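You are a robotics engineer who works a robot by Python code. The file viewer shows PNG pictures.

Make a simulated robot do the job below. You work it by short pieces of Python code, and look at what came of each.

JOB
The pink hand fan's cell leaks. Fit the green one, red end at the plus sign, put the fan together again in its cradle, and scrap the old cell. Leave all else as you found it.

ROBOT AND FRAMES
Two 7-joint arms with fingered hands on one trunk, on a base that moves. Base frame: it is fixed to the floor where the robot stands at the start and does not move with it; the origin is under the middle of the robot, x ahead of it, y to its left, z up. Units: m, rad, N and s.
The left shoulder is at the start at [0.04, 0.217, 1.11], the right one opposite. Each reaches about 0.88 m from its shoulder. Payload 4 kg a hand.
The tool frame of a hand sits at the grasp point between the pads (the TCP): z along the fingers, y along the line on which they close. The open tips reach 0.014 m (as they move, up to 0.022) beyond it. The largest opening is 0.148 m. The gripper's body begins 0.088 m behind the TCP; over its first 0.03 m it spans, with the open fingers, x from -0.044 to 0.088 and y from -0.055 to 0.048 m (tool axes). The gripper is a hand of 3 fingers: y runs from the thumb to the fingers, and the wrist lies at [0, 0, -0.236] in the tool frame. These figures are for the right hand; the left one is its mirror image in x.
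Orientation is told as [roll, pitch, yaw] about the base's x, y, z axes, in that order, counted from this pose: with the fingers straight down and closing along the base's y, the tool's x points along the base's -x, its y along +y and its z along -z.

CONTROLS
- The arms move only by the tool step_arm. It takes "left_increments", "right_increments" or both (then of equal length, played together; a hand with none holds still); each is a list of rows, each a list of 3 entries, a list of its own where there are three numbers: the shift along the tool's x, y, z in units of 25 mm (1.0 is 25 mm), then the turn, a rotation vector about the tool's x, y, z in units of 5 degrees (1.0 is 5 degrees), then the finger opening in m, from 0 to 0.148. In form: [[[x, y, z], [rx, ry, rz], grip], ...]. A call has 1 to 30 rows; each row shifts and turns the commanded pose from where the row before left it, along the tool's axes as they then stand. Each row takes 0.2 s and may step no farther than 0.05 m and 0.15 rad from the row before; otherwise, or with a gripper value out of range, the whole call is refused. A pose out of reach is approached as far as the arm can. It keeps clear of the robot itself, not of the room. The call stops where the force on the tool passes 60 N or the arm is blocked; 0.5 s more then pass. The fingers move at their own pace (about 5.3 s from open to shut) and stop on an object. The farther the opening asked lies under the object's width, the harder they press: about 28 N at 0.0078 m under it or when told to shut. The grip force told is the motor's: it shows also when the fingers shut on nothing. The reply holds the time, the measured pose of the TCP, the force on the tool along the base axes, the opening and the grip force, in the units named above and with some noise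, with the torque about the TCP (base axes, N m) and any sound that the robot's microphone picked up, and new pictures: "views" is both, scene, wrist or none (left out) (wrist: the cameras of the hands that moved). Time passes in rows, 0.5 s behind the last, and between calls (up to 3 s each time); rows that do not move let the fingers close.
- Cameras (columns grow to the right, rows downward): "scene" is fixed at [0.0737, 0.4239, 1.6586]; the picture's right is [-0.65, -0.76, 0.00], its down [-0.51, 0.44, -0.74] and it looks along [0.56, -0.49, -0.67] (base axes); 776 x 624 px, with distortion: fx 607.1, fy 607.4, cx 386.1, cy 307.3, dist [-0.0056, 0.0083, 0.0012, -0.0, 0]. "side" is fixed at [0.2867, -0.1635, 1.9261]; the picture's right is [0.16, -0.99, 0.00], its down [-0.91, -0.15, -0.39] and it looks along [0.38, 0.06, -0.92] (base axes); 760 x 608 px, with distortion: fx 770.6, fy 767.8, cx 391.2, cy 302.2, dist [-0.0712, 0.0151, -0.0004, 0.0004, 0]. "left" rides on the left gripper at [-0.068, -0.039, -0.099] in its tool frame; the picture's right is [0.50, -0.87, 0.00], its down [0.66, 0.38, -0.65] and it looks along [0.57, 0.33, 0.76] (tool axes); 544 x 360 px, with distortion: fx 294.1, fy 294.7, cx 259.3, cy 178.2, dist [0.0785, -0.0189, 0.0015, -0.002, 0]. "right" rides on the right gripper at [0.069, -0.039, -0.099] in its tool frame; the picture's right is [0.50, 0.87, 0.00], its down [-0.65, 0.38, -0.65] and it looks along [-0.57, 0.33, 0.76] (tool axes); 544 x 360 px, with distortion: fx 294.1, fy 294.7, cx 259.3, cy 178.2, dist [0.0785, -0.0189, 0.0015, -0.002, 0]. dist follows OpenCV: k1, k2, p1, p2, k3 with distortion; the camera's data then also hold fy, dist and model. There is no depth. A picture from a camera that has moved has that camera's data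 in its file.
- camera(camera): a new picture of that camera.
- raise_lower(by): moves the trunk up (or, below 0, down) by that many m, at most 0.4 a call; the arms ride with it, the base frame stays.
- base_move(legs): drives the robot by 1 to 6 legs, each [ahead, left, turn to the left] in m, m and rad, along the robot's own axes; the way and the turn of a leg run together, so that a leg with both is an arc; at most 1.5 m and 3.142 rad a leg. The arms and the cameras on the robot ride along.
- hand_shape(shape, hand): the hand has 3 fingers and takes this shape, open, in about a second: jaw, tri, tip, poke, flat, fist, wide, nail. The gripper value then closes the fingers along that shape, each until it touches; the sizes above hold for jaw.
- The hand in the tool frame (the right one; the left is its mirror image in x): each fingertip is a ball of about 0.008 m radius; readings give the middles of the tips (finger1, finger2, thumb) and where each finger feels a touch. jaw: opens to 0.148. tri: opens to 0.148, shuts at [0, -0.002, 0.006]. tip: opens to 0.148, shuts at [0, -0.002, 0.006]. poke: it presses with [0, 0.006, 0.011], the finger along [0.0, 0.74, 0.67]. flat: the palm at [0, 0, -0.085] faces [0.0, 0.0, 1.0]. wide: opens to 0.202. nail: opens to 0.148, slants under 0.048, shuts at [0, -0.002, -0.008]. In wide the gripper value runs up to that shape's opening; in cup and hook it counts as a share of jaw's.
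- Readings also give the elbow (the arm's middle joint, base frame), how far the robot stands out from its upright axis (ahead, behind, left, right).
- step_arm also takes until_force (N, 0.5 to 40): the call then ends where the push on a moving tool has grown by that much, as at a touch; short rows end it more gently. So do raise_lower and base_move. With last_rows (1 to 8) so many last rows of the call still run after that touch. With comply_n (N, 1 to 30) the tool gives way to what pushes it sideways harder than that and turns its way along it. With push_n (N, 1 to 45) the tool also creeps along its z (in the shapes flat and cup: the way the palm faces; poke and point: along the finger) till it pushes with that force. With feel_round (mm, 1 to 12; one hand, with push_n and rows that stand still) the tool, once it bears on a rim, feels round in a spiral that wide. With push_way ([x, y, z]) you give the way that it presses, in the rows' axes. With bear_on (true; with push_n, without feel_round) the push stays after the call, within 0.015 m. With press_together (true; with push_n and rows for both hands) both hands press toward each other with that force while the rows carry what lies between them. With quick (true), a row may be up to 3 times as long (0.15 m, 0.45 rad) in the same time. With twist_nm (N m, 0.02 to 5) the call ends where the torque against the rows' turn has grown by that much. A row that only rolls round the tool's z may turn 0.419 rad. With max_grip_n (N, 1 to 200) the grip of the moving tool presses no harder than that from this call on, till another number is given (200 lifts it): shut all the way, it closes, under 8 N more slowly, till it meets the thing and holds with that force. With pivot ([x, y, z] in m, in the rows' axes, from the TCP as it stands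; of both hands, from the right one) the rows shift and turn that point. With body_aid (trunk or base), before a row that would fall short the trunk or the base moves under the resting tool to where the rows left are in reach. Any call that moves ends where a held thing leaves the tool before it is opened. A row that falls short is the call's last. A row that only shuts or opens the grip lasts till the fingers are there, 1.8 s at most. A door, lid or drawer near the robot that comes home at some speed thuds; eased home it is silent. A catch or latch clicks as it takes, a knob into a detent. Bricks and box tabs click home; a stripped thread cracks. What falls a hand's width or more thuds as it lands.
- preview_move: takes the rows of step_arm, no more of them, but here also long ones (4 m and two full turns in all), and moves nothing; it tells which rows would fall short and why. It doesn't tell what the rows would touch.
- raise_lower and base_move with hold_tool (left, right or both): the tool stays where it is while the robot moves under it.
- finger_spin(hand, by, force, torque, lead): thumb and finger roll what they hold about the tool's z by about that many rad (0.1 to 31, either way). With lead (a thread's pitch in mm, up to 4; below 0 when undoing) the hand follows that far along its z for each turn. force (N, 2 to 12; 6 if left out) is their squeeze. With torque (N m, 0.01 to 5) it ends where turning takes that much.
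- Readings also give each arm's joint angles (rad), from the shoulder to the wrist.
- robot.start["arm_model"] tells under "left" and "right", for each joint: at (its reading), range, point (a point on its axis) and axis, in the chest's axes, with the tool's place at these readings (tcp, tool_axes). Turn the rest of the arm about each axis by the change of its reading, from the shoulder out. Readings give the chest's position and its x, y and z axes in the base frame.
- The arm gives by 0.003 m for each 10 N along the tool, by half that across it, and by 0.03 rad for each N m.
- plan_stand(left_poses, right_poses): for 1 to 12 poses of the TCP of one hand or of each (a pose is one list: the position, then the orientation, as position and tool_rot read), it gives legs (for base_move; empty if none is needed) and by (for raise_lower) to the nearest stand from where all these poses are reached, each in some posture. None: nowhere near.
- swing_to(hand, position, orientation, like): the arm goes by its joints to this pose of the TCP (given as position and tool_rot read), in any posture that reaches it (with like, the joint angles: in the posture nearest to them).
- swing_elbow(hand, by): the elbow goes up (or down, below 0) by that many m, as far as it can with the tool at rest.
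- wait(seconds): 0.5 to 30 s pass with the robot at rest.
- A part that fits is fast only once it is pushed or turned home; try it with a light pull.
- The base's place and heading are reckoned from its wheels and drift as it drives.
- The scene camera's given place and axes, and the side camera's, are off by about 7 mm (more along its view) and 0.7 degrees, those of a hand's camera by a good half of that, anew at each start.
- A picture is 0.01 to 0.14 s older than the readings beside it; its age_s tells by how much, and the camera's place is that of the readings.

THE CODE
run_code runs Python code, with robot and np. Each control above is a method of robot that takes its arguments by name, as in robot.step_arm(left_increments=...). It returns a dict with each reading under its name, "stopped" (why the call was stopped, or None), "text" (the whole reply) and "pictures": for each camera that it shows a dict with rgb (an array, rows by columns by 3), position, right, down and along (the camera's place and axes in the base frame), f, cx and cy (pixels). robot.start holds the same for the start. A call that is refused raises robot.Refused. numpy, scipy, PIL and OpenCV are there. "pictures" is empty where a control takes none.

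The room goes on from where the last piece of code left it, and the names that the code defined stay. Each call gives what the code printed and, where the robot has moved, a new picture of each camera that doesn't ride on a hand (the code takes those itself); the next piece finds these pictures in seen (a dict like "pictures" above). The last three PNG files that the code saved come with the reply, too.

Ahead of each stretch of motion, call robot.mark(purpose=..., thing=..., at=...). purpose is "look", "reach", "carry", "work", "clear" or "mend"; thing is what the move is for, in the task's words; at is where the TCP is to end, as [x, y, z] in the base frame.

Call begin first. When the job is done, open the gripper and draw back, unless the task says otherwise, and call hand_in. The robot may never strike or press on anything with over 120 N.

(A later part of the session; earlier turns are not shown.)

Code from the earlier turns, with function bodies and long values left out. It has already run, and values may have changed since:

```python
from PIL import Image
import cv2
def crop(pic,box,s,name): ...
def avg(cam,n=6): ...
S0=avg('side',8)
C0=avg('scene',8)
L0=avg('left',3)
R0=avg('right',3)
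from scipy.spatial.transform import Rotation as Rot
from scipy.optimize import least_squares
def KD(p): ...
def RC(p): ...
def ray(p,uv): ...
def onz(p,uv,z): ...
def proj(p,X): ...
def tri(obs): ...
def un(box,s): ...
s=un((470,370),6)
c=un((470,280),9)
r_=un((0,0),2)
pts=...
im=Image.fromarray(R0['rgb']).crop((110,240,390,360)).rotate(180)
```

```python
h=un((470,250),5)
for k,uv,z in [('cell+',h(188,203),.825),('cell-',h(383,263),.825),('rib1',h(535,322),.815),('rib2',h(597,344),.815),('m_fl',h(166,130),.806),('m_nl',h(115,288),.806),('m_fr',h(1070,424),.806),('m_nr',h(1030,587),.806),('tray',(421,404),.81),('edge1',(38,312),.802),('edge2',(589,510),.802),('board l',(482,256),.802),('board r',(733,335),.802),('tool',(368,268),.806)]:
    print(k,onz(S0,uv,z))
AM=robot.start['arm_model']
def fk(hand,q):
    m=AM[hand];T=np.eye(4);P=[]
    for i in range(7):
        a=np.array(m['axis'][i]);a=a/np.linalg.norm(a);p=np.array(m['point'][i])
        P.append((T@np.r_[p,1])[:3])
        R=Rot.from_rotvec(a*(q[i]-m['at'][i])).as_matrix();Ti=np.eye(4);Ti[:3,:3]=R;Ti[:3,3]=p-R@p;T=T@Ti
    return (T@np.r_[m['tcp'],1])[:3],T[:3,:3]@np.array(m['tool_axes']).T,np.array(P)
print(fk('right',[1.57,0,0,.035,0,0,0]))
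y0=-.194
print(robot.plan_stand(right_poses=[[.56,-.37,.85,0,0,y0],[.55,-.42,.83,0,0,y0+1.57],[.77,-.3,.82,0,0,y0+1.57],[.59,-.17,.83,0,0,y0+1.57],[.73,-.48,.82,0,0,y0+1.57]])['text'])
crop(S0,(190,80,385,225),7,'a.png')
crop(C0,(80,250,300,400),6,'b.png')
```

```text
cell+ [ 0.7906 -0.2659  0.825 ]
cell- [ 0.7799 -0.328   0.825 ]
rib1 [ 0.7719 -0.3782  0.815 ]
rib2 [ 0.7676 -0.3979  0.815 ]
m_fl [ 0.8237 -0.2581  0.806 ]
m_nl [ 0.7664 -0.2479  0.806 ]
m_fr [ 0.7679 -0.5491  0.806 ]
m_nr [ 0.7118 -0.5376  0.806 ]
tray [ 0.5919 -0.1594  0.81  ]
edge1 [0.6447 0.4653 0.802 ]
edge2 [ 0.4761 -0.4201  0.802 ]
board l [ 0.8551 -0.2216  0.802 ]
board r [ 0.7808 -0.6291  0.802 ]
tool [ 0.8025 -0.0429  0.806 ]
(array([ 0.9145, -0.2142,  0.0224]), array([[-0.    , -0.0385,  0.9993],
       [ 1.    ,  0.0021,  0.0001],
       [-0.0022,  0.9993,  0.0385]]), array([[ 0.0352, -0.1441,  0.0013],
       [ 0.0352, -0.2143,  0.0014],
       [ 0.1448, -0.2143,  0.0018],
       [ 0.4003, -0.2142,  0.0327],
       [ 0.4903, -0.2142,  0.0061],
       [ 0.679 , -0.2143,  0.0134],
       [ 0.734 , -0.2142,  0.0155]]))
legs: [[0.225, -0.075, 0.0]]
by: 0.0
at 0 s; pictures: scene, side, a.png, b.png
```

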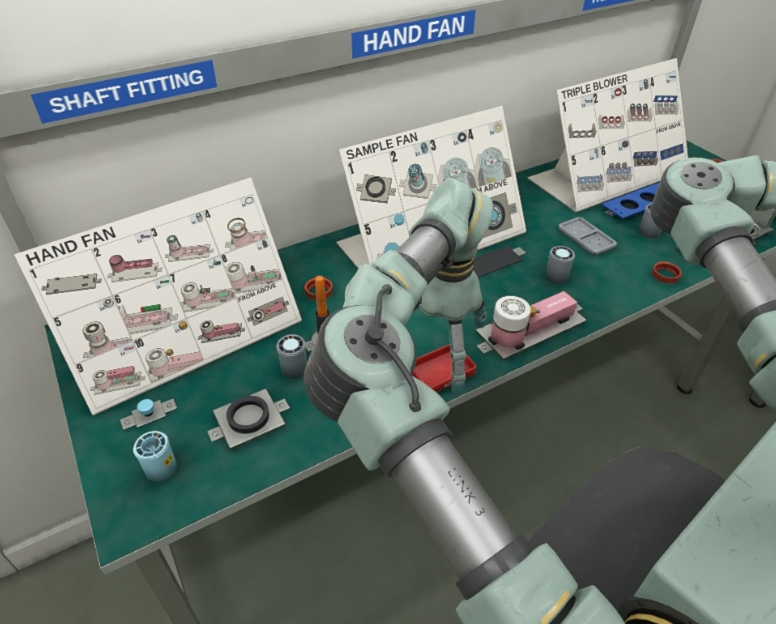

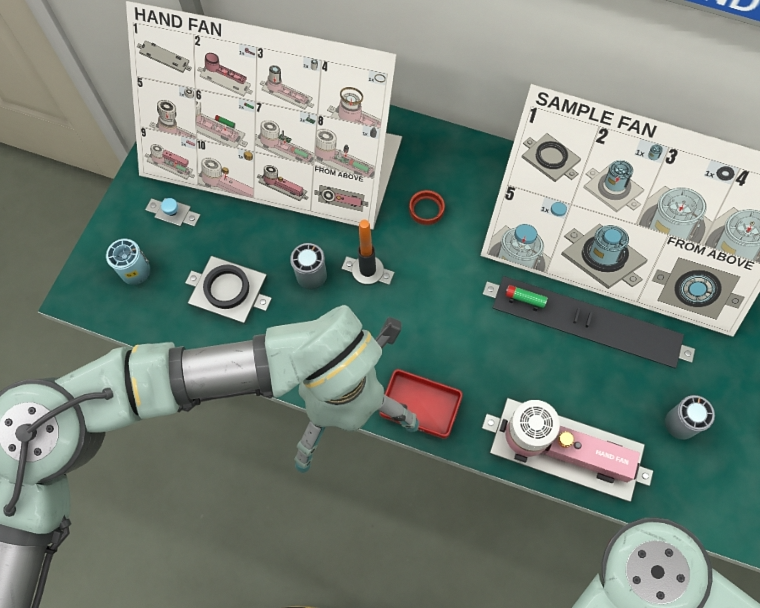

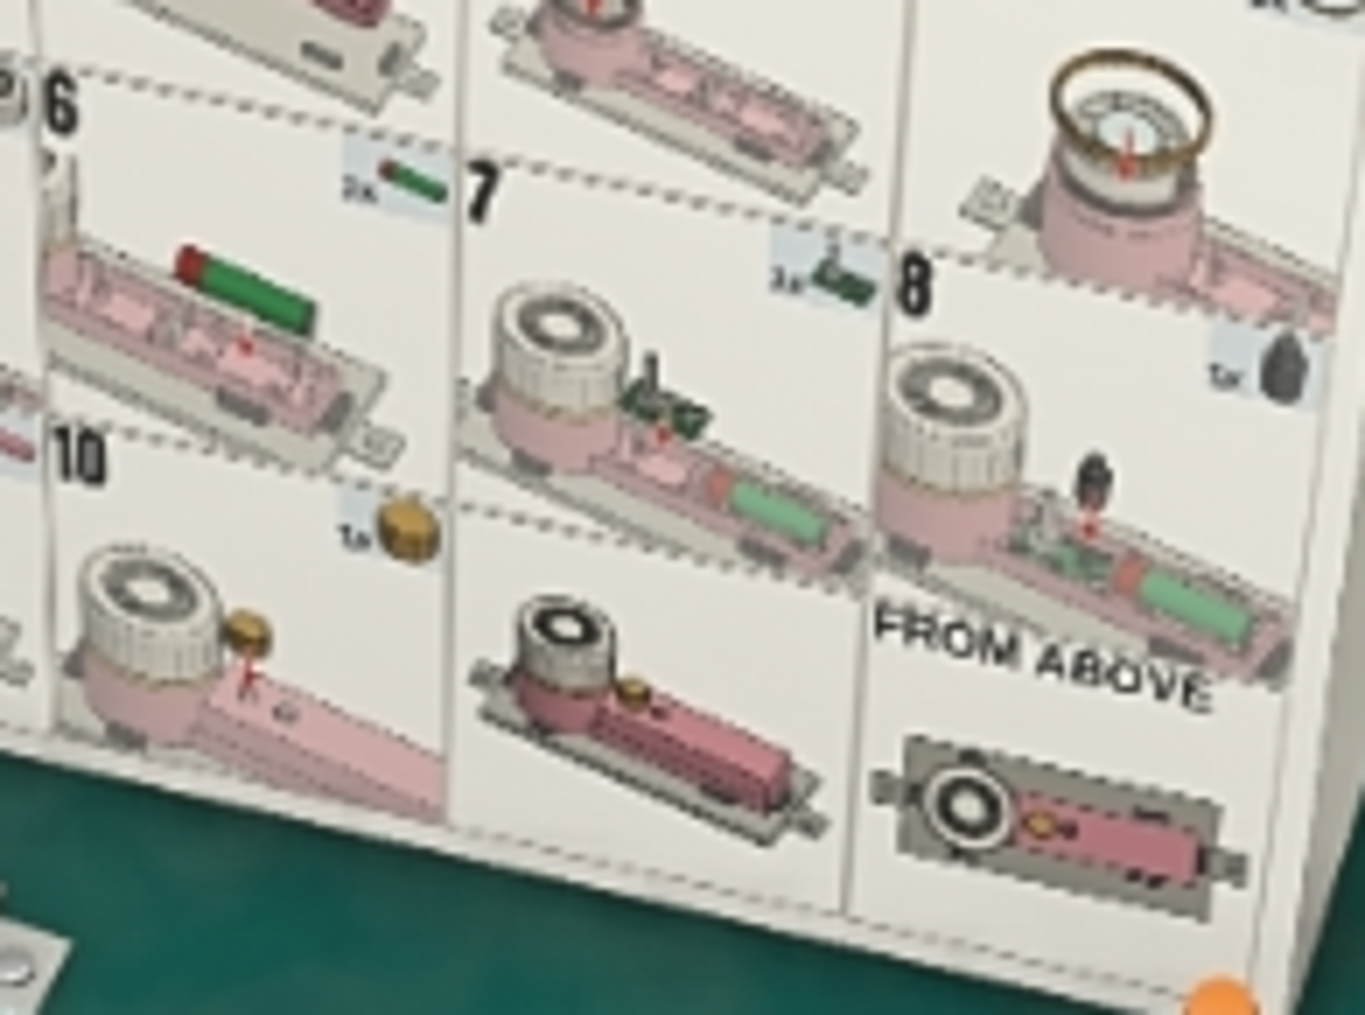

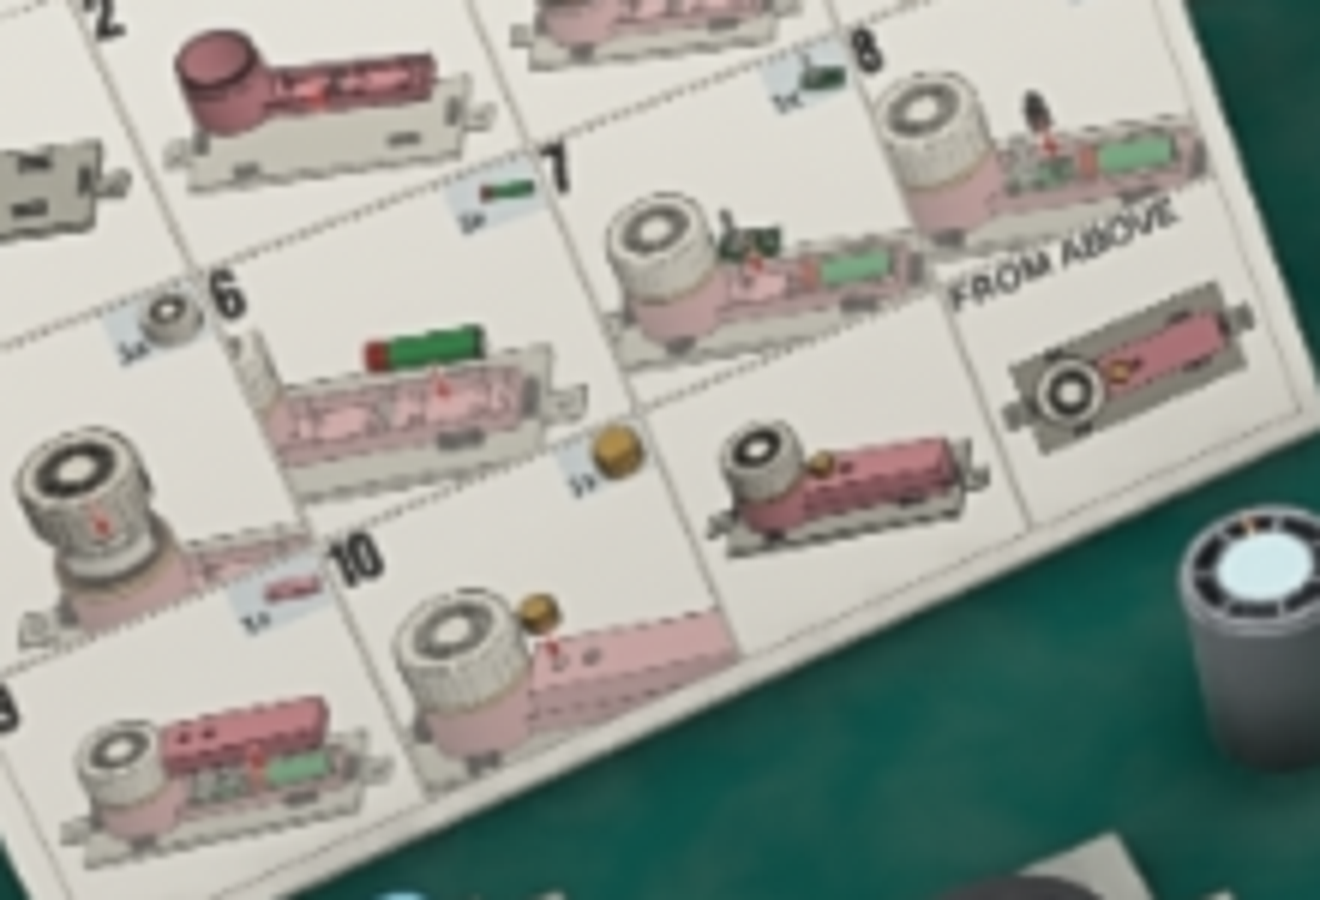

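```python
print('leg',onz(C0,(685,389),0), 'board top',tri([(S0,(531,85)),(C0,(339,149))]), 'tool top',tri([(S0,(364,224)),(C0,(321,277))]))
robot.mark(purpose='reach',thing='pink hand fan',at=[0.275,-0.773,0.969])
r=robot.base_move(legs=[[0.2375,-0.143,-0.188]])
print(r['text'])
```

```text
leg [ 0.4431 -1.3017  0.    ] board top (array([ 0.9911, -0.2447,  1.0723]), [array([-0.2, -0.4]), array([0.3, 0.2])]) tool top (array([ 0.7943, -0.0436,  0.9668]), [array([0.3, 0.8]), array([-0.5, -0.3])])
time: 1.9
left_position: [0.714, -0.3244, 0.9751]
left_tool_rot: [0.003, 0.002, -0.187]
left_contact_force: [0.6, -0.2, -0.7]
left_moment: [0.04, 0.01, -0.01]
left_grip_width: 0.1478
left_grasp_force: 0.0
left_shape: jaw
left_fingertips: [[-0.0711, 0.0408, 0.0058], [0.0714, 0.0413, 0.006], [0.0005, -0.0822, 0.0056]]
left_joint angles: [1.88, 0.021, -1.707, 1.297, -1.831, 1.857, -0.913]
left_elbow: [0.6402, -0.0438, 1.22]
right_position: [0.2758, -0.7748, 0.9693]
right_tool_rot: [0.004, 0.005, -0.186]
right_contact_force: [0.1, -0.3, 0.0]
right_moment: [0.03, 0.0, 0.01]
right_grip_width: 0.1479
right_grasp_force: 0.1
right_shape: jaw
right_fingertips: [[0.0707, 0.0407, 0.0065], [-0.0708, 0.0408, 0.0069], [-0.0001, -0.082, 0.0061]]
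right_joint angles: [1.777, 0.41, 1.316, 2.025, 0.66, 2.014, -1.567]
right_elbow: [0.4995, -0.6118, 1.1833]
trunk travel left (down, up): [-0.28, 0.225]
robot x, y, heading: [0.2203, -0.1629, -0.186]
stands out: [0.609, 0.276, 0.276, 0.68]
chest position: [0.2297, -0.1723, 1.1085]
chest axes: [[0.9828, -0.1845, -0.0082], [0.1846, 0.9828, 0.0051], [0.0071, -0.0066, 1.0]]
at 2 s; pictures: scene, side
```

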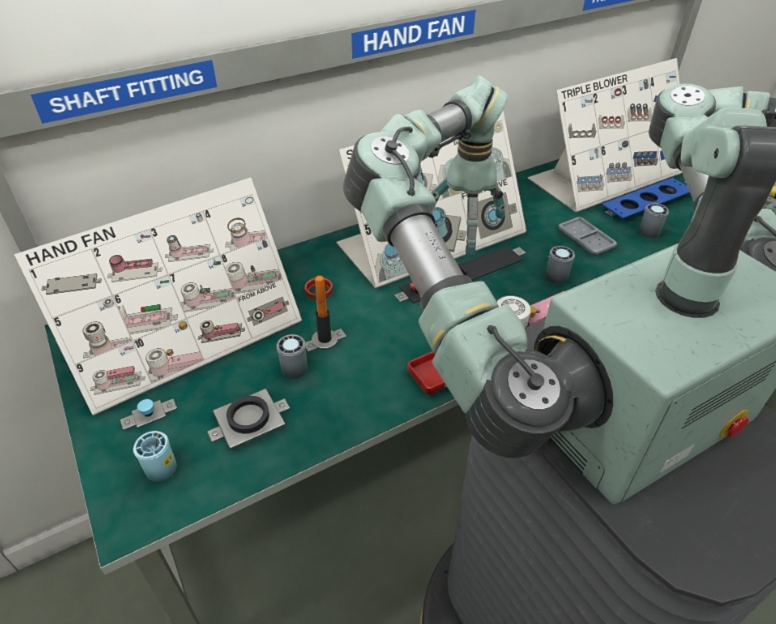

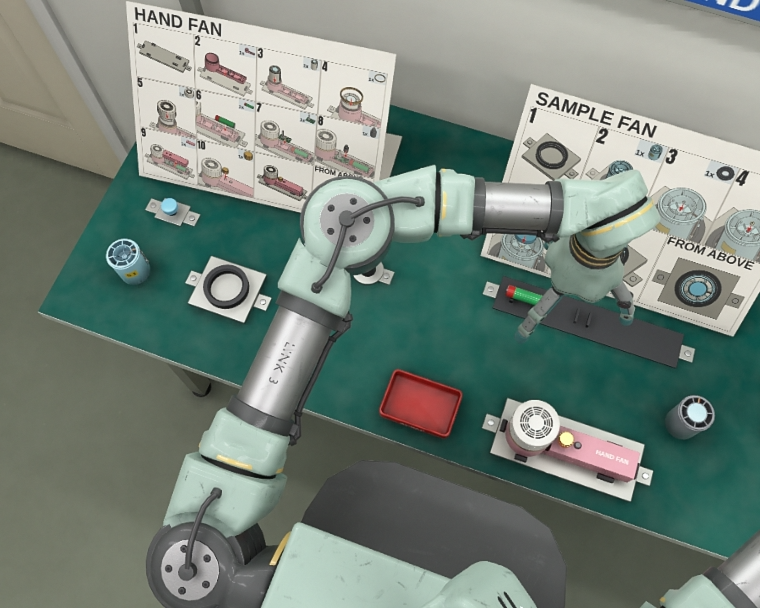

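```python
R00=np.diag([-1.,1,-1])
def Rof(rpy): return Rot.from_euler('xyz',rpy).as_matrix()@R00
def rpyof(R): return Rot.from_matrix(R@R00).as_euler('xyz')
r=robot.camera(camera='left'); print(r.keys()); print(r['text']); print({a:b for a,b in r['pictures']['left'].items() if a!='rgb'})
L1=avg('left',6); R1=avg('right',6); S1=avg('side',6); C1=avg('scene',4)
crop(L1,(0,0,544,360),2.5,'a.png');crop(R1,(0,0,544,360),2.5,'b.png')
for i in range(4):
    p=robot.camera(camera='left')['pictures']['left']; print(p['position'],p['along'])
```

```text
dict_keys(['stopped', 'text', 'taken', 'pictures'])
taken
{'position': array([ 0.7747, -0.3754,  1.0751]), 'right': array([-0.651 , -0.7591, -0.0025]), 'down': array([-0.5732,  0.4894,  0.6573]), 'along': array([-0.4976,  0.4292, -0.7537]), 'f': 294.1, 'cx': 259.3, 'cy': 178.2, 'fy': 294.7, 'dist': array([ 0.0785, -0.0189,  0.0015, -0.002 ,  0.    ]), 'model': 'radial', 'age_s': 0.082}
[ 0.7747 -0.3754  1.0751] [-0.4976  0.4292 -0.7537]
[ 0.7747 -0.3754  1.0751] [-0.4976  0.4292 -0.7537]
[ 0.7747 -0.3754  1.0751] [-0.4976  0.4292 -0.7537]
[ 0.7747 -0.3754  1.0751] [-0.4976  0.4292 -0.7537]
at 2 s; pictures: a.png, b.png
```

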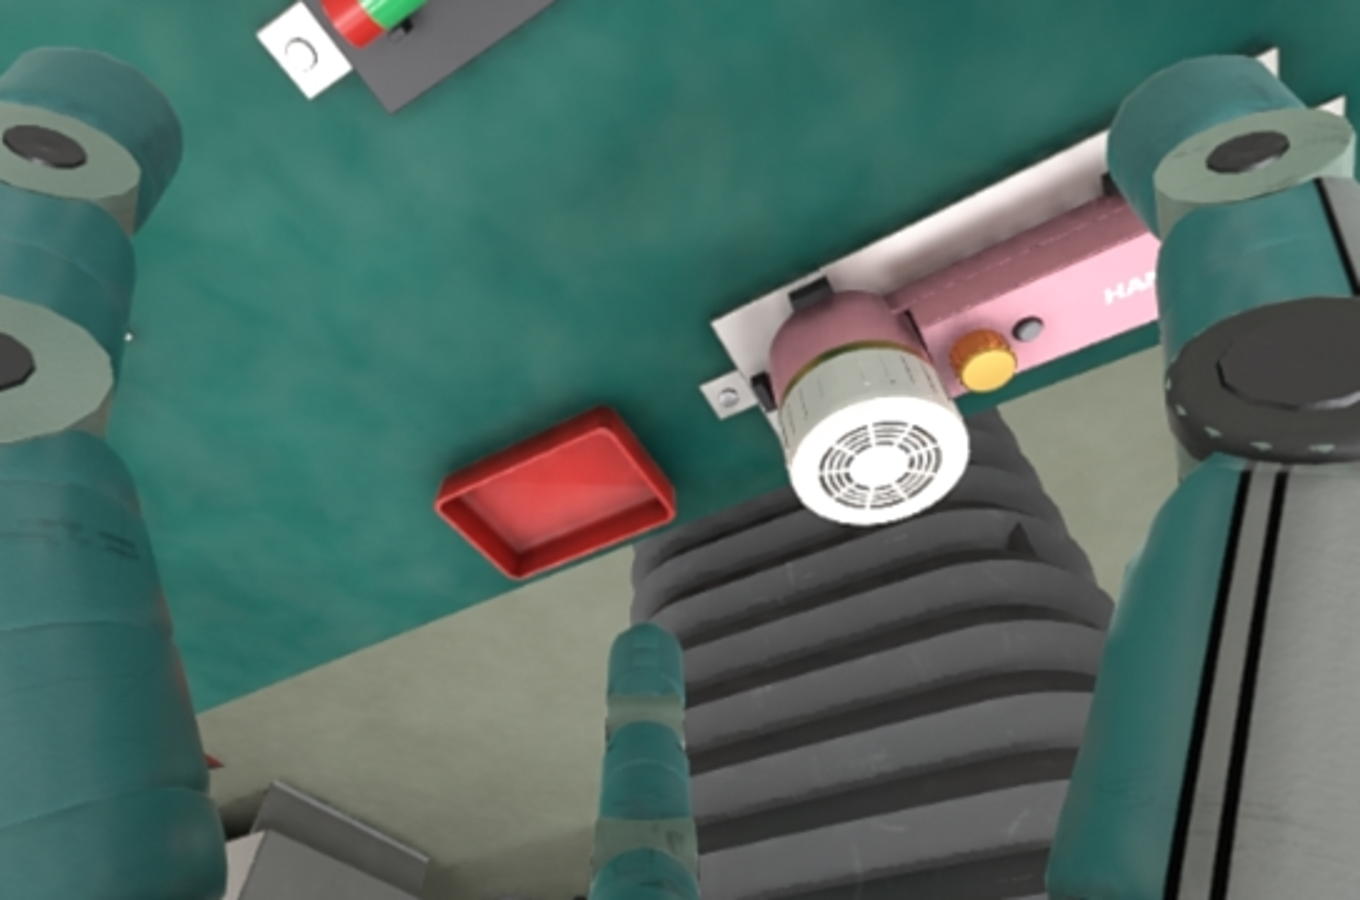

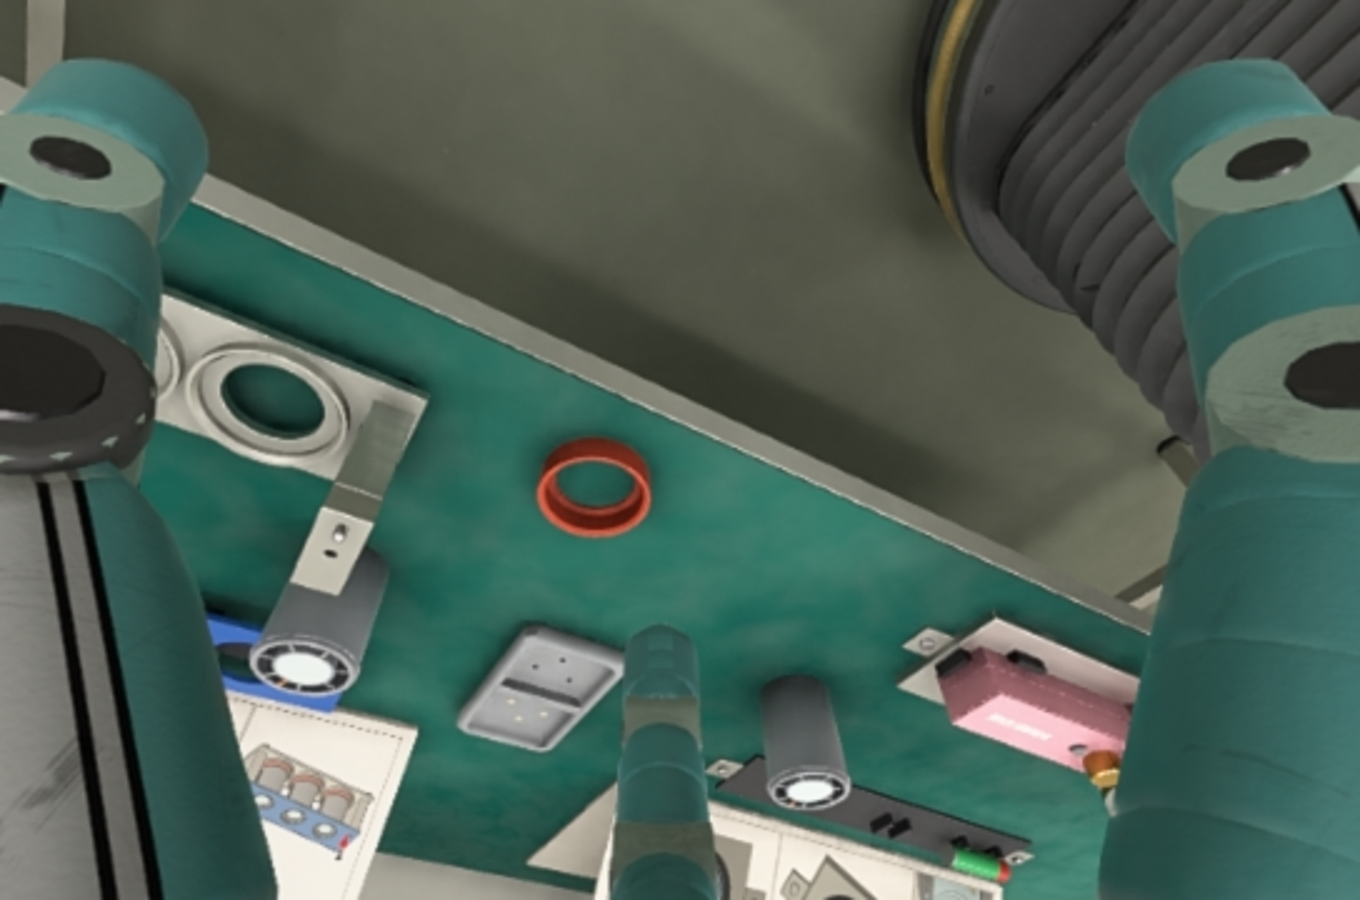

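```python
Y0=-0.188
nv=np.array([np.cos(Y0),np.sin(Y0),0]); tv=np.array([-np.sin(Y0),np.cos(Y0),0]); zv=np.array([0,0,1.])
def W(n,t,z): return n*nv+t*tv+z*zv
def NT(X): X=np.array(X); return np.array([X@nv,X@tv,X@zv]).T
ST={'left_position':[0.714,-0.3244,0.9751],'left_tool_rot':[0.003,0.002,-0.187],'right_position':[0.2758,-0.7748,0.9693],'right_tool_rot':[0.004,0.005,-0.186],
    'left_fingertips':robot.start['left_fingertips'],'right_fingertips':robot.start['right_fingertips'],'left_grip_width':.148,'right_grip_width':.148}
L1['st']=dict(ST);R1['st']=dict(ST);L1['cam']='left';R1['cam']='right'
CMD={h:[np.array(ST[h+'_position']),Rof(ST[h+'_tool_rot'])] for h in ('left','right')}
GR={'left':.148,'right':.148}
LOG=[]
def upd(r):
    ST.update({k:v for k,v in r.items() if k!='pictures'}); LOG.append({k:v for k,v in r.items() if k!='pictures'}); return r
def sync(h): CMD[h]=[np.array(ST[h+'_position']),Rof(ST[h+'_tool_rot'])]
def rows_from(h,poses,grips):
    p,R=CMD[h];rows=[]
    for (p2,R2),g in zip(poses,grips):
        rows.append([(R.T@(p2-p)/.025).tolist(),(Rot.from_matrix(R.T@R2).as_rotvec()/np.radians(5)).tolist(),float(g)]);p,R=p2,R2
    return rows
def prof(n,ease=(True,True)):
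    v=np.ones(n)
    if n>=4:
        if ease[0]: v[0]=.4; v[1]=min(v[1],.8)
        if ease[1]: v[-1]=.4; v[-2]=min(v[-2],.8)
    return np.cumsum(v)/v.sum()
def line(h,p2,R2=None,n=5,start=None):
    p,R=start if start is not None else CMD[h]; R2=R if R2 is None else R2; rv=Rot.from_matrix(R.T@R2).as_rotvec()
    return [(p+(np.array(p2)-p)*s,R@Rot.from_rotvec(rv*s).as_matrix()) for s in prof(n)]
def brief(h,r=None):
    r=r or ST
    print(h,'t',r.get('time'),'ntz',NT(r[h+'_position']),'cmd',NT(CMD[h][0]),'rot',r[h+'_tool_rot'],'F',NT(r[h+'_contact_force']).round(1),'M',NT(r[h+'_moment']).round(2),'w',r[h+'_grip_width'],'gf',r[h+'_grasp_force'],'stop',r.get('stopped'))
KNOWN=set(robot.start.keys())
def run(h,poses,g=None,**kw):
    g=GR[h] if g is None else g
    grips=list(g) if np.ndim(g) else [g]*len(poses)
    r=upd(robot.step_arm(**{h+'_increments':rows_from(h,poses,grips)},**kw))
    CMD[h]=[poses[-1][0].copy(),poses[-1][1].copy()];GR[h]=grips[-1]
    brief(h,r); ex={k:v for k,v in r.items() if k not in KNOWN}
    if ex: print('   ',ex)
    return r
def shot(cam,n=5):
    p=avg(cam,n);p['st']=dict(ST);p['cam']=cam
    if cam in CMD: p['cmd']=[a.copy() for a in CMD[cam]]
    return p
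def Ry(a): return Rof([0,0,Y0+a])
ps=line('right',W(.575,-.385,.955),Ry(0),13)
print(robot.preview_move(right_increments=rows_from('right',ps+line('right',W(.618,-.258,.93),Ry(0),5,start=ps[-1]),[.07]*18))['text'])
robot.mark(purpose='reach',thing='gold knob of the pink hand fan',at=W(.618,-.258,.855).tolist())
r=run('right',ps,.07); print(r['text'])
R2=shot('right');L2=shot('left');crop(R2,(0,0,544,360),2.5,'a.png');crop(L2,(0,0,544,360),2.5,'b.png')
```

```text
right hand would fall short: row 12, 13, 14, 15, 16, 17, 18 (row 12: the arm would meet the robot's body; short by 0.023 m and 0.0 rad; another posture of the arm reaches the last pose; with body_aid the robot looks for a place from which the rows are in reach)
right fingertips at the last pose, as now bent (base frame): [[0.496, -0.313, 0.926], [0.635, -0.339, 0.927], [0.542, -0.447, 0.927]]
right t 7.3 ntz [ 0.5562 -0.4155  0.9582] cmd [ 0.575 -0.385  0.955] rot [0.001, -0.006, -0.187] F [-0.1  0.3  0. ] M [-0.    0.02 -0.01] w 0.0697 gf 0.2 stop None
    {'right hand out of reach, approached as far as the arm can': "row 12 (row 12: the arm would meet the robot's body; short by 0.024 m and 0.0 rad)", "right joints allow a turn about the tool's z of": [0.0, -3.142]}
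time: 7.3
left_position: [0.7146, -0.3225, 0.9781]
left_tool_rot: [0.002, 0.0, -0.186]
left_contact_force: [0.4, -0.8, 0.4]
left_moment: [0.0, -0.02, 0.01]
left_grip_width: 0.1478
left_grasp_force: 0.0
left_shape: jaw
left_fingertips: [[-0.0711, 0.0408, 0.0058], [0.0714, 0.0413, 0.006], [0.0005, -0.0822, 0.0056]]
left_joint angles: [1.878, 0.01, -1.712, 1.276, -1.831, 1.859, -0.925]
left_elbow: [0.6375, -0.0502, 1.218]
right_position: [0.4688, -0.5121, 0.9582]
right_tool_rot: [0.001, -0.006, -0.187]
right_contact_force: [0.0, 0.3, 0.0]
right_moment: [0.0, 0.02, -0.01]
right_grip_width: 0.0697
right_grasp_force: 0.2
right_shape: jaw
right_fingertips: [[0.0366, 0.0215, 0.0066], [-0.0369, 0.0213, 0.006], [0.0003, -0.0432, 0.006]]
right_joint angles: [2.646, -0.291, 2.527, 2.457, 0.775, 0.731, 0.058]
right_elbow: [0.425, -0.3353, 1.4112]
right hand out of reach, approached as far as the arm can: row 12 (row 12: the arm would meet the robot's body; short by 0.024 m and 0.0 rad)
right joints allow a turn about the tool's z of: [0.0, -3.142]
trunk travel left (down, up): [-0.28, 0.225]
robot x, y, heading: [0.2203, -0.1629, -0.186]
stands out: [0.607, 0.276, 0.276, 0.373]
chest position: [0.2273, -0.1673, 1.1093]
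chest axes: [[0.9828, -0.1846, -0.0042], [0.1846, 0.9828, 0.0006], [0.0041, -0.0013, 1.0]]
at 7 s; pictures: scene, side, a.png, b.png
```

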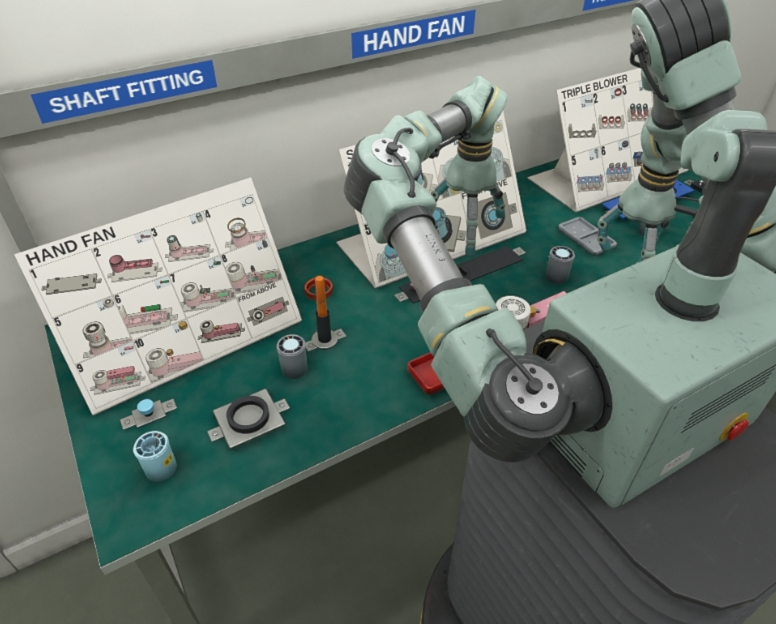

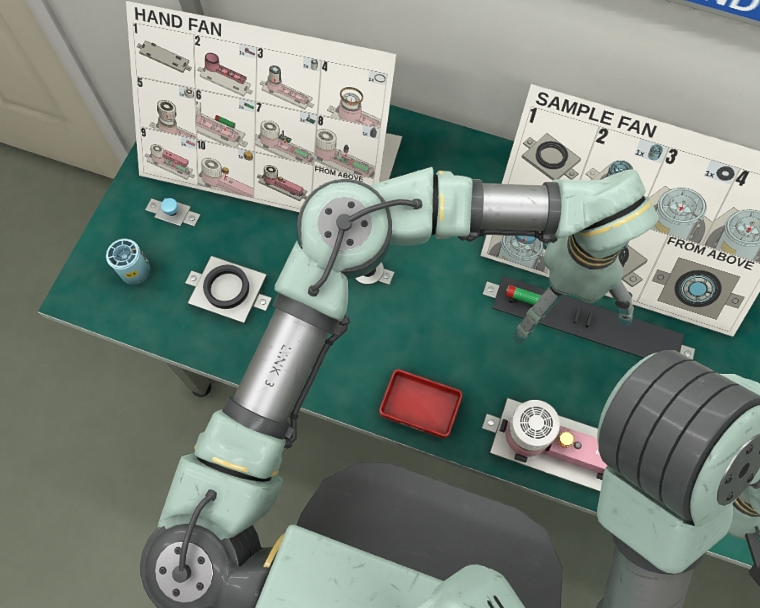

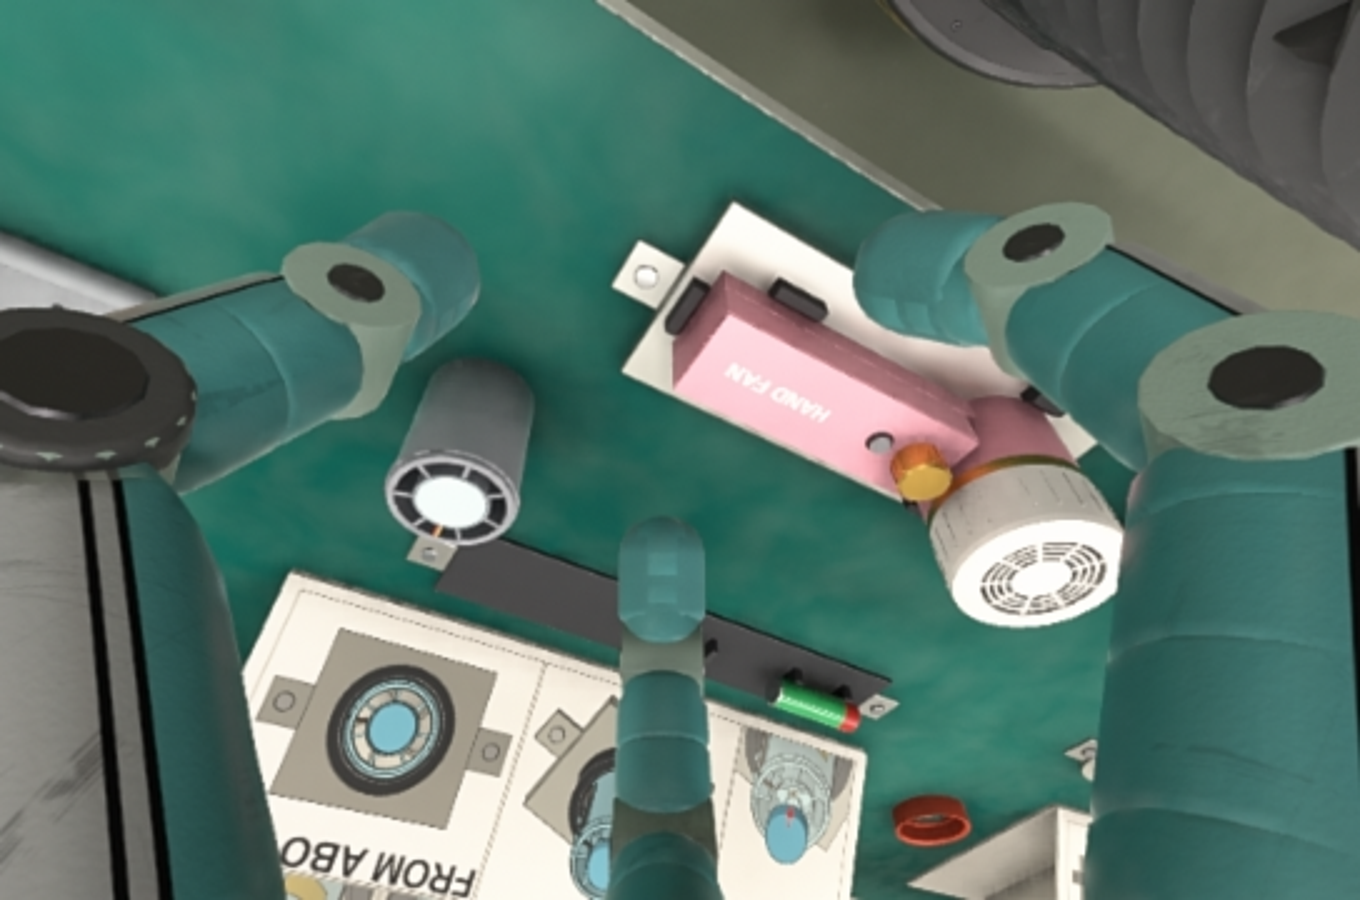

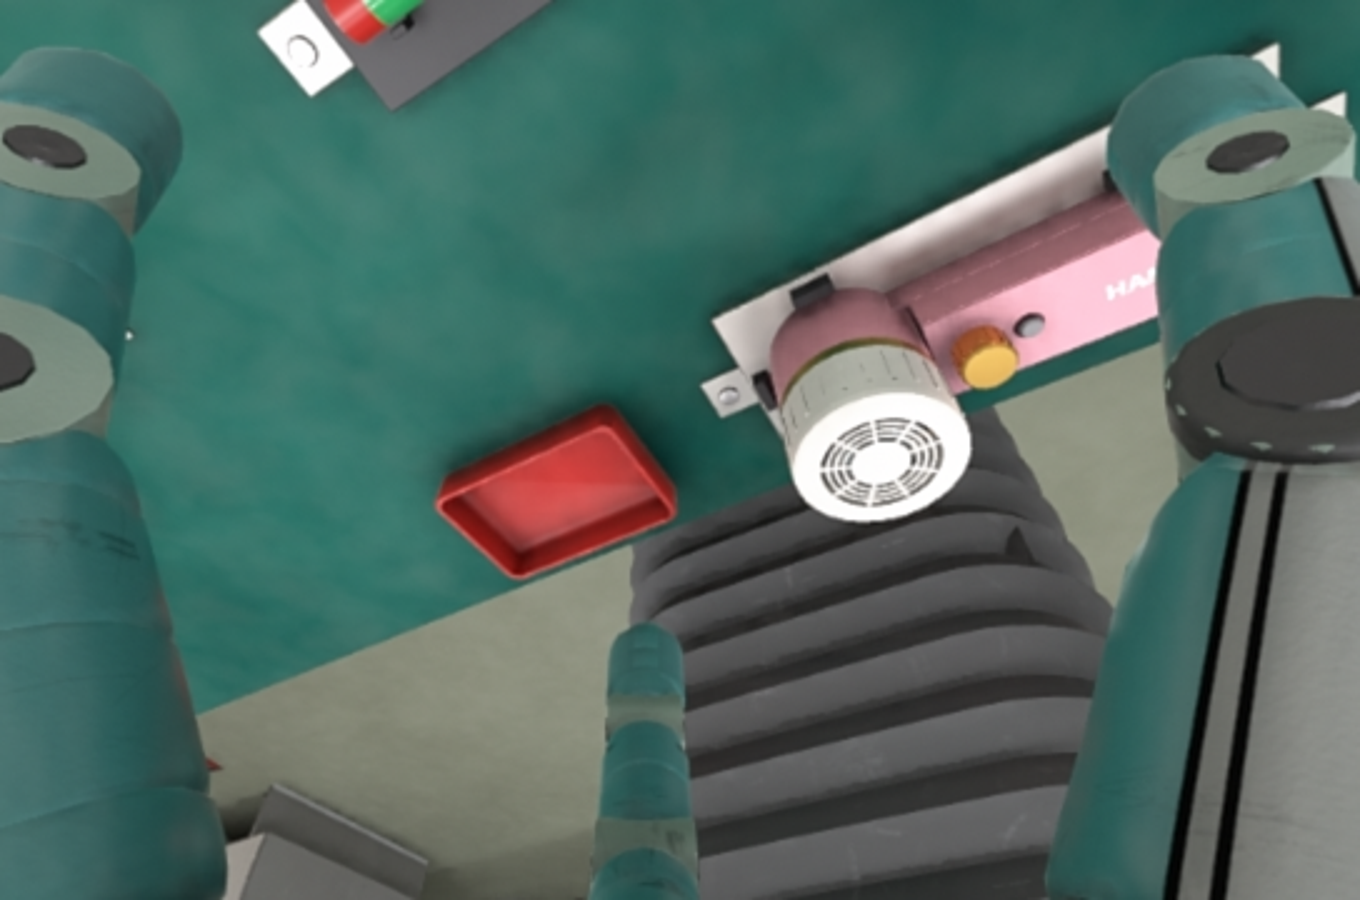

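```python
sync('right')
def chest(): return np.array(ST['chest position']),np.array(ST['chest axes']).T
def fkw(h,q):
    c,A=chest();p,R,P=fk(h,q);return c+A@p,A@R,c+P@A.T
print(fkw('right',ST['right_joint angles']))
def ik(h,p,R,q0,fix=None):
    rg=np.array(AM[h]['range'])
    def f(q):
        a,B,P=fkw(h,q);e=np.r_[(a-p)*10,Rot.from_matrix(B.T@R).as_rotvec(),(q-q0)*1e-3]
        return e if fix is None else np.r_[e,(q[fix[0]]-fix[1])]
    s=least_squares(f,np.clip(q0,rg[:,0]+1e-3,rg[:,1]-1e-3),bounds=(rg[:,0],rg[:,1]),max_nfev=60)
    return s.x,np.abs(s.fun[:6]).max()
for name,p in [('here',CMD['right'][0]),('knob',W(.618,-.258,.86))]:
    q=np.array(ST['right_joint angles']);print(name)
    for v in np.arange(2.5,0.3,-.2):
        q,e=ik('right',p,Ry(0),q,(2,v));print(q.round(2),round(e,3),NT(fkw('right',q)[2][3]).round(3))
```

```text
(array([ 0.4653, -0.5099,  0.9618]), array([[-0.9826,  0.1857,  0.0091],
       [ 0.1856,  0.9826, -0.0042],
       [-0.0098, -0.0023, -1.    ]]), array([[ 0.2353, -0.3154,  1.1104],
       [ 0.2224, -0.3844,  1.1104],
       [ 0.2773, -0.3626,  1.2027],
       [ 0.4258, -0.3325,  1.4108],
       [ 0.455 , -0.3973,  1.3496],
       [ 0.4632, -0.5088,  1.1974],
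       [ 0.4636, -0.5091,  1.1424]]))
here
[ 2.61 -0.31  2.5   2.44  0.79  0.77  0.02] 0.0 [ 0.491 -0.241  1.402]
[ 2.49 -0.4   2.32  2.43  0.84  1.01 -0.22] 0.033 [ 0.516 -0.213  1.372]
[ 2.38 -0.4   2.16  2.43  0.84  1.22 -0.43] 0.111 [ 0.541 -0.215  1.349]
[ 2.23 -0.4   1.98  2.42  0.79  1.49 -0.67] 0.182 [ 0.571 -0.218  1.314]
[ 2.03 -0.4   1.74  2.42  0.68  1.84 -0.94] 0.234 [ 0.604 -0.22   1.259]
[ 1.78 -0.4   1.47  2.42  0.46  2.26 -1.27] 0.242 [ 0.63  -0.22   1.185]
[ 1.56 -0.4   1.23  2.42  0.14  2.68 -1.62] 0.2 [ 0.637 -0.219  1.118]
[ 1.48 -0.4   1.1   2.44 -0.03  2.86 -1.8 ] 0.138 [ 0.636 -0.217  1.091]
[ 1.44 -0.4   1.02  2.47 -0.03  2.86 -1.82] 0.141 [ 0.635 -0.216  1.08 ]
[ 1.39 -0.4   0.94  2.5  -0.04  2.86 -1.83] 0.194 [ 0.633 -0.215  1.066]
[ 1.33 -0.4   0.83  2.51 -0.06  2.86 -1.83] 0.253 [ 0.63  -0.213  1.048]
knob
[ 2.17 -0.4   2.57  2.25  1.1   1.36 -0.33] 0.461 [ 0.587 -0.208  1.283]
[ 2.17 -0.4   2.57  2.25  1.1   1.36 -0.33] 0.461 [ 0.587 -0.208  1.283]
[ 2.16 -0.4   2.55  2.25  1.1   1.39 -0.35] 0.472 [ 0.588 -0.208  1.281]
[ 2.06 -0.4   2.42  2.25  1.04  1.64 -0.55] 0.565 [ 0.604 -0.211  1.252]
[ 1.93 -0.4   2.27  2.25  0.93  1.95 -0.79] 0.66 [ 0.62  -0.214  1.212]
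[ 1.72 -0.4   2.06  2.24  0.65  2.47 -1.22] 0.767 [ 0.635 -0.217  1.148]
[ 1.61 -0.4   1.92  2.19  0.31  2.86 -1.55] 0.793 [ 0.637 -0.219  1.112]
[ 1.6  -0.4   1.89  2.16  0.28  2.86 -1.52] 0.771 [ 0.637 -0.219  1.109]
[ 1.58 -0.4   1.86  2.14  0.26  2.86 -1.5 ] 0.746 [ 0.638 -0.219  1.106]
[ 1.57 -0.4   1.82  2.12  0.25  2.86 -1.48] 0.765 [ 0.638 -0.219  1.103]
[ 1.56 -0.4   1.79  2.11  0.24  2.86 -1.47] 0.84 [ 0.638 -0.22   1.099]
at 7 s; pictures: none, as the robot has not moved
```

```python
u=un((0,0),2.5)
for k,a,b in [('knob',(989,366),(924,481)),('button',(1031,326),(879,445)),('head',(883,462),(1042,577)),('plate_fr',(1278,44),(622,372)),('matbolt',(303,51),(878,708)),('mat_nl',(394,108),(893,679)),('earR_f',(1346,93),(613,283))]:
    X,e=tri([(L2,u(*a)),(R2,u(*b))]);print(k,NT(X),e)
def pv(h,poses,g=.05):
    print(robot.preview_move(**{h+'_increments':rows_from(h,poses,[g]*len(poses))})['text'].split('\n')[0])
pr=line('right',W(.535,-.53,.945),Ry(.3),7)
pl=line('left',W(.655,-.265,.945),Ry(0),7)
print(robot.preview_move(right_increments=rows_from('right',pr,[.07]*7),left_increments=rows_from('left',pl,[.07]*7))['text'])
q=np.array(ST['left_joint angles'])
for nm,p,a in [('knob',W(.618,-.258,.85),0),('cov',W(.618,-.31,.83),-1.57),('cov',W(.618,-.31,.83),1.57),('cell',W(.827,-.145,.82),-1.57),('cell',W(.827,-.145,.82),1.57),('tray',W(.611,-.046,.82),-1.57),('tray',W(.611,-.046,.82),1.57)]:
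    qq,e=ik('left',p,Ry(a),q,(2,-1.9));print(nm,a,qq.round(2),round(e,3),NT(fkw('left',qq)[2][3]).round(3))
```

```text
knob [ 0.6161 -0.2522  0.8335] [array([-1.2,  2.1]), array([-2.3, -0.4])]
button [ 0.617  -0.2721  0.8217] [array([-1.4,  2.2]), array([-2.4, -0.3])]
head [ 0.6153 -0.2023  0.8627] [array([-1. ,  2.6]), array([-3., -1.])]
plate_fr [ 0.662  -0.372   0.7857] [array([-2.8,  2.7]), array([-2.1,  0.3])]
matbolt [ 0.8286 -0.076   0.7791] [array([-0.9,  4.2]), array([-2.1, -0.6])]
mat_nl [ 0.7984 -0.0891  0.7763] [array([-1.1,  4.4]), array([-2.5, -0.7])]
earR_f [ 0.6279 -0.3951  0.7798] [array([-3. ,  2.6]), array([-2.3,  0.3])]
every row is in reach
left fingertips at the last pose, as now bent (base frame): [[0.67, -0.353, 0.942], [0.531, -0.326, 0.942], [0.578, -0.46, 0.943]]
right fingertips at the last pose, as now bent (base frame): [[0.388, -0.604, 0.94], [0.462, -0.596, 0.94], [0.432, -0.664, 0.94]]
knob 0 [ 1.8  -0.18 -1.9   1.65 -1.76  1.41 -0.22] 0.0 [0.636 0.003 1.183]
cov -1.57 [ 1.73 -0.32 -1.9   1.45 -1.77  1.44 -1.85] 0.0 [ 0.624 -0.045  1.155]
cov 1.57 [ 1.73 -0.32 -1.9   1.45 -1.77  1.44  1.29] 0.0 [ 0.624 -0.045  1.155]
cell -1.57 [ 1.62 -0.01 -1.9   1.02 -1.82  1.57 -2.61] 0.0 [0.654 0.066 1.118]
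cell 1.57 [ 1.62 -0.01 -1.9   1.02 -1.82  1.57  0.53] 0.0 [0.654 0.066 1.118]
tray -1.57 [ 1.68  0.42 -1.9   2.19 -2.1   1.53 -1.82] 0.0 [0.633 0.22  1.137]
tray 1.57 [ 1.68  0.42 -1.9   2.19 -2.1   1.53  1.32] 0.0 [0.633 0.22  1.137]
at 7 s; pictures: scene, side
```

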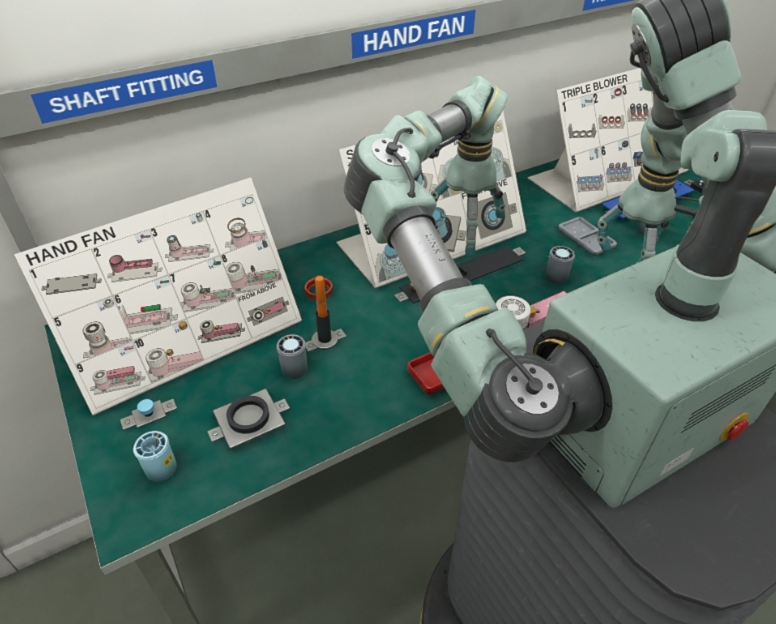

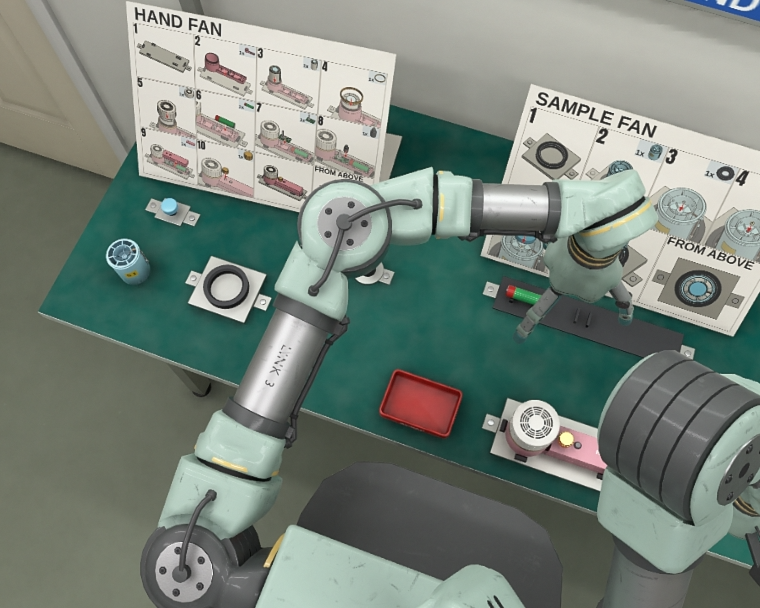

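```python
def run2(pl,gl,pr,gr,**kw):
    r=upd(robot.step_arm(left_increments=rows_from('left',pl,[gl]*len(pl)),right_increments=rows_from('right',pr,[gr]*len(pr)),**kw))
    for h,ps,g in (('left',pl,gl),('right',pr,gr)):
        CMD[h]=[ps[-1][0].copy(),ps[-1][1].copy()];GR[h]=g;brief(h,r)
    ex={k:v for k,v in r.items() if k not in KNOWN}
    if ex: print('   ',ex)
    return r
sync('left')
pr=line('right',W(.54,-.52,.925),Ry(.3),8)
pl=line('left',W(.645,-.245,.93),Ry(0),8)
t=robot.preview_move(right_increments=rows_from('right',pr,[.07]*8),left_increments=rows_from('left',pl,[.07]*8))['text'];print(t)
if t.startswith('every'):
    robot.mark(purpose='reach',thing='gold knob of the pink hand fan',at=W(.616,-.252,.835).tolist())
    r=run2(pl,.07,pr,.07);print(r['text'])
    L3=shot('left');R3=shot('right');crop(L3,(0,0,544,360),2.5,'a.png');crop(R3,(0,0,544,360),2.5,'b.png')
```

```text
every row is in reach
left fingertips at the last pose, as now bent (base frame): [[0.664, -0.333, 0.925], [0.524, -0.306, 0.925], [0.571, -0.44, 0.925]]
right fingertips at the last pose, as now bent (base frame): [[0.395, -0.595, 0.92], [0.468, -0.587, 0.92], [0.439, -0.655, 0.92]]
left t 10.3 ntz [ 0.6434 -0.2451  0.9314] cmd [ 0.645 -0.245  0.93 ] rot [0.002, 0.0, -0.187] F [ 0.4 -0.7 -0.2] M [0.01 0.   0.  ] w 0.0698 gf 0.1 stop None
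right t 10.3 ntz [ 0.5406 -0.5215  0.9261] cmd [ 0.54  -0.52   0.925] rot [0.001, 0.008, 0.112] F [0.6 0.1 0.2] M [ 0.    0.   -0.03] w 0.0697 gf 0.0 stop None
    {"left joints allow a turn about the tool's z of": [2.618, -4.014], "right joints allow a turn about the tool's z of": [2.967, -3.491]}
time: 10.3
left_position: [0.5863, -0.361, 0.9314]
left_tool_rot: [0.002, 0.0, -0.187]
left_contact_force: [0.3, -0.8, -0.2]
left_moment: [0.01, 0.0, 0.0]
left_grip_width: 0.0698
left_grasp_force: 0.1
left_shape: jaw
left_fingertips: [[-0.0369, 0.021, 0.0058], [0.0376, 0.0205, 0.0066], [-0.0001, -0.0425, 0.0056]]
left_joint angles: [1.796, -0.084, -1.637, 1.623, -1.906, 1.78, -0.435]
left_elbow: [0.6365, -0.0852, 1.1857]
right_position: [0.4336, -0.6133, 0.9261]
right_tool_rot: [0.001, 0.008, 0.112]
right_contact_force: [0.6, 0.0, 0.2]
right_moment: [0.0, 0.0, -0.03]
right_grip_width: 0.0697
right_grasp_force: 0.0
right_shape: jaw
right_fingertips: [[0.0366, 0.0215, 0.0066], [-0.0369, 0.0213, 0.006], [0.0003, -0.0432, 0.006]]
right_joint angles: [2.553, 0.045, 2.363, 2.36, 0.756, 0.553, -0.407]
right_elbow: [0.4309, -0.4632, 1.402]
left joints allow a turn about the tool's z of: [2.618, -4.014]
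right joints allow a turn about the tool's z of: [2.967, -3.491]
trunk travel left (down, up): [-0.28, 0.225]
robot x, y, heading: [0.2203, -0.1629, -0.186]
stands out: [0.488, 0.276, 0.276, 0.482]
chest position: [0.226, -0.1682, 1.1093]
chest axes: [[0.9828, -0.1846, -0.004], [0.1846, 0.9828, 0.0014], [0.0037, -0.0022, 1.0]]
at 10 s; pictures: scene, side, a.png, b.png
```

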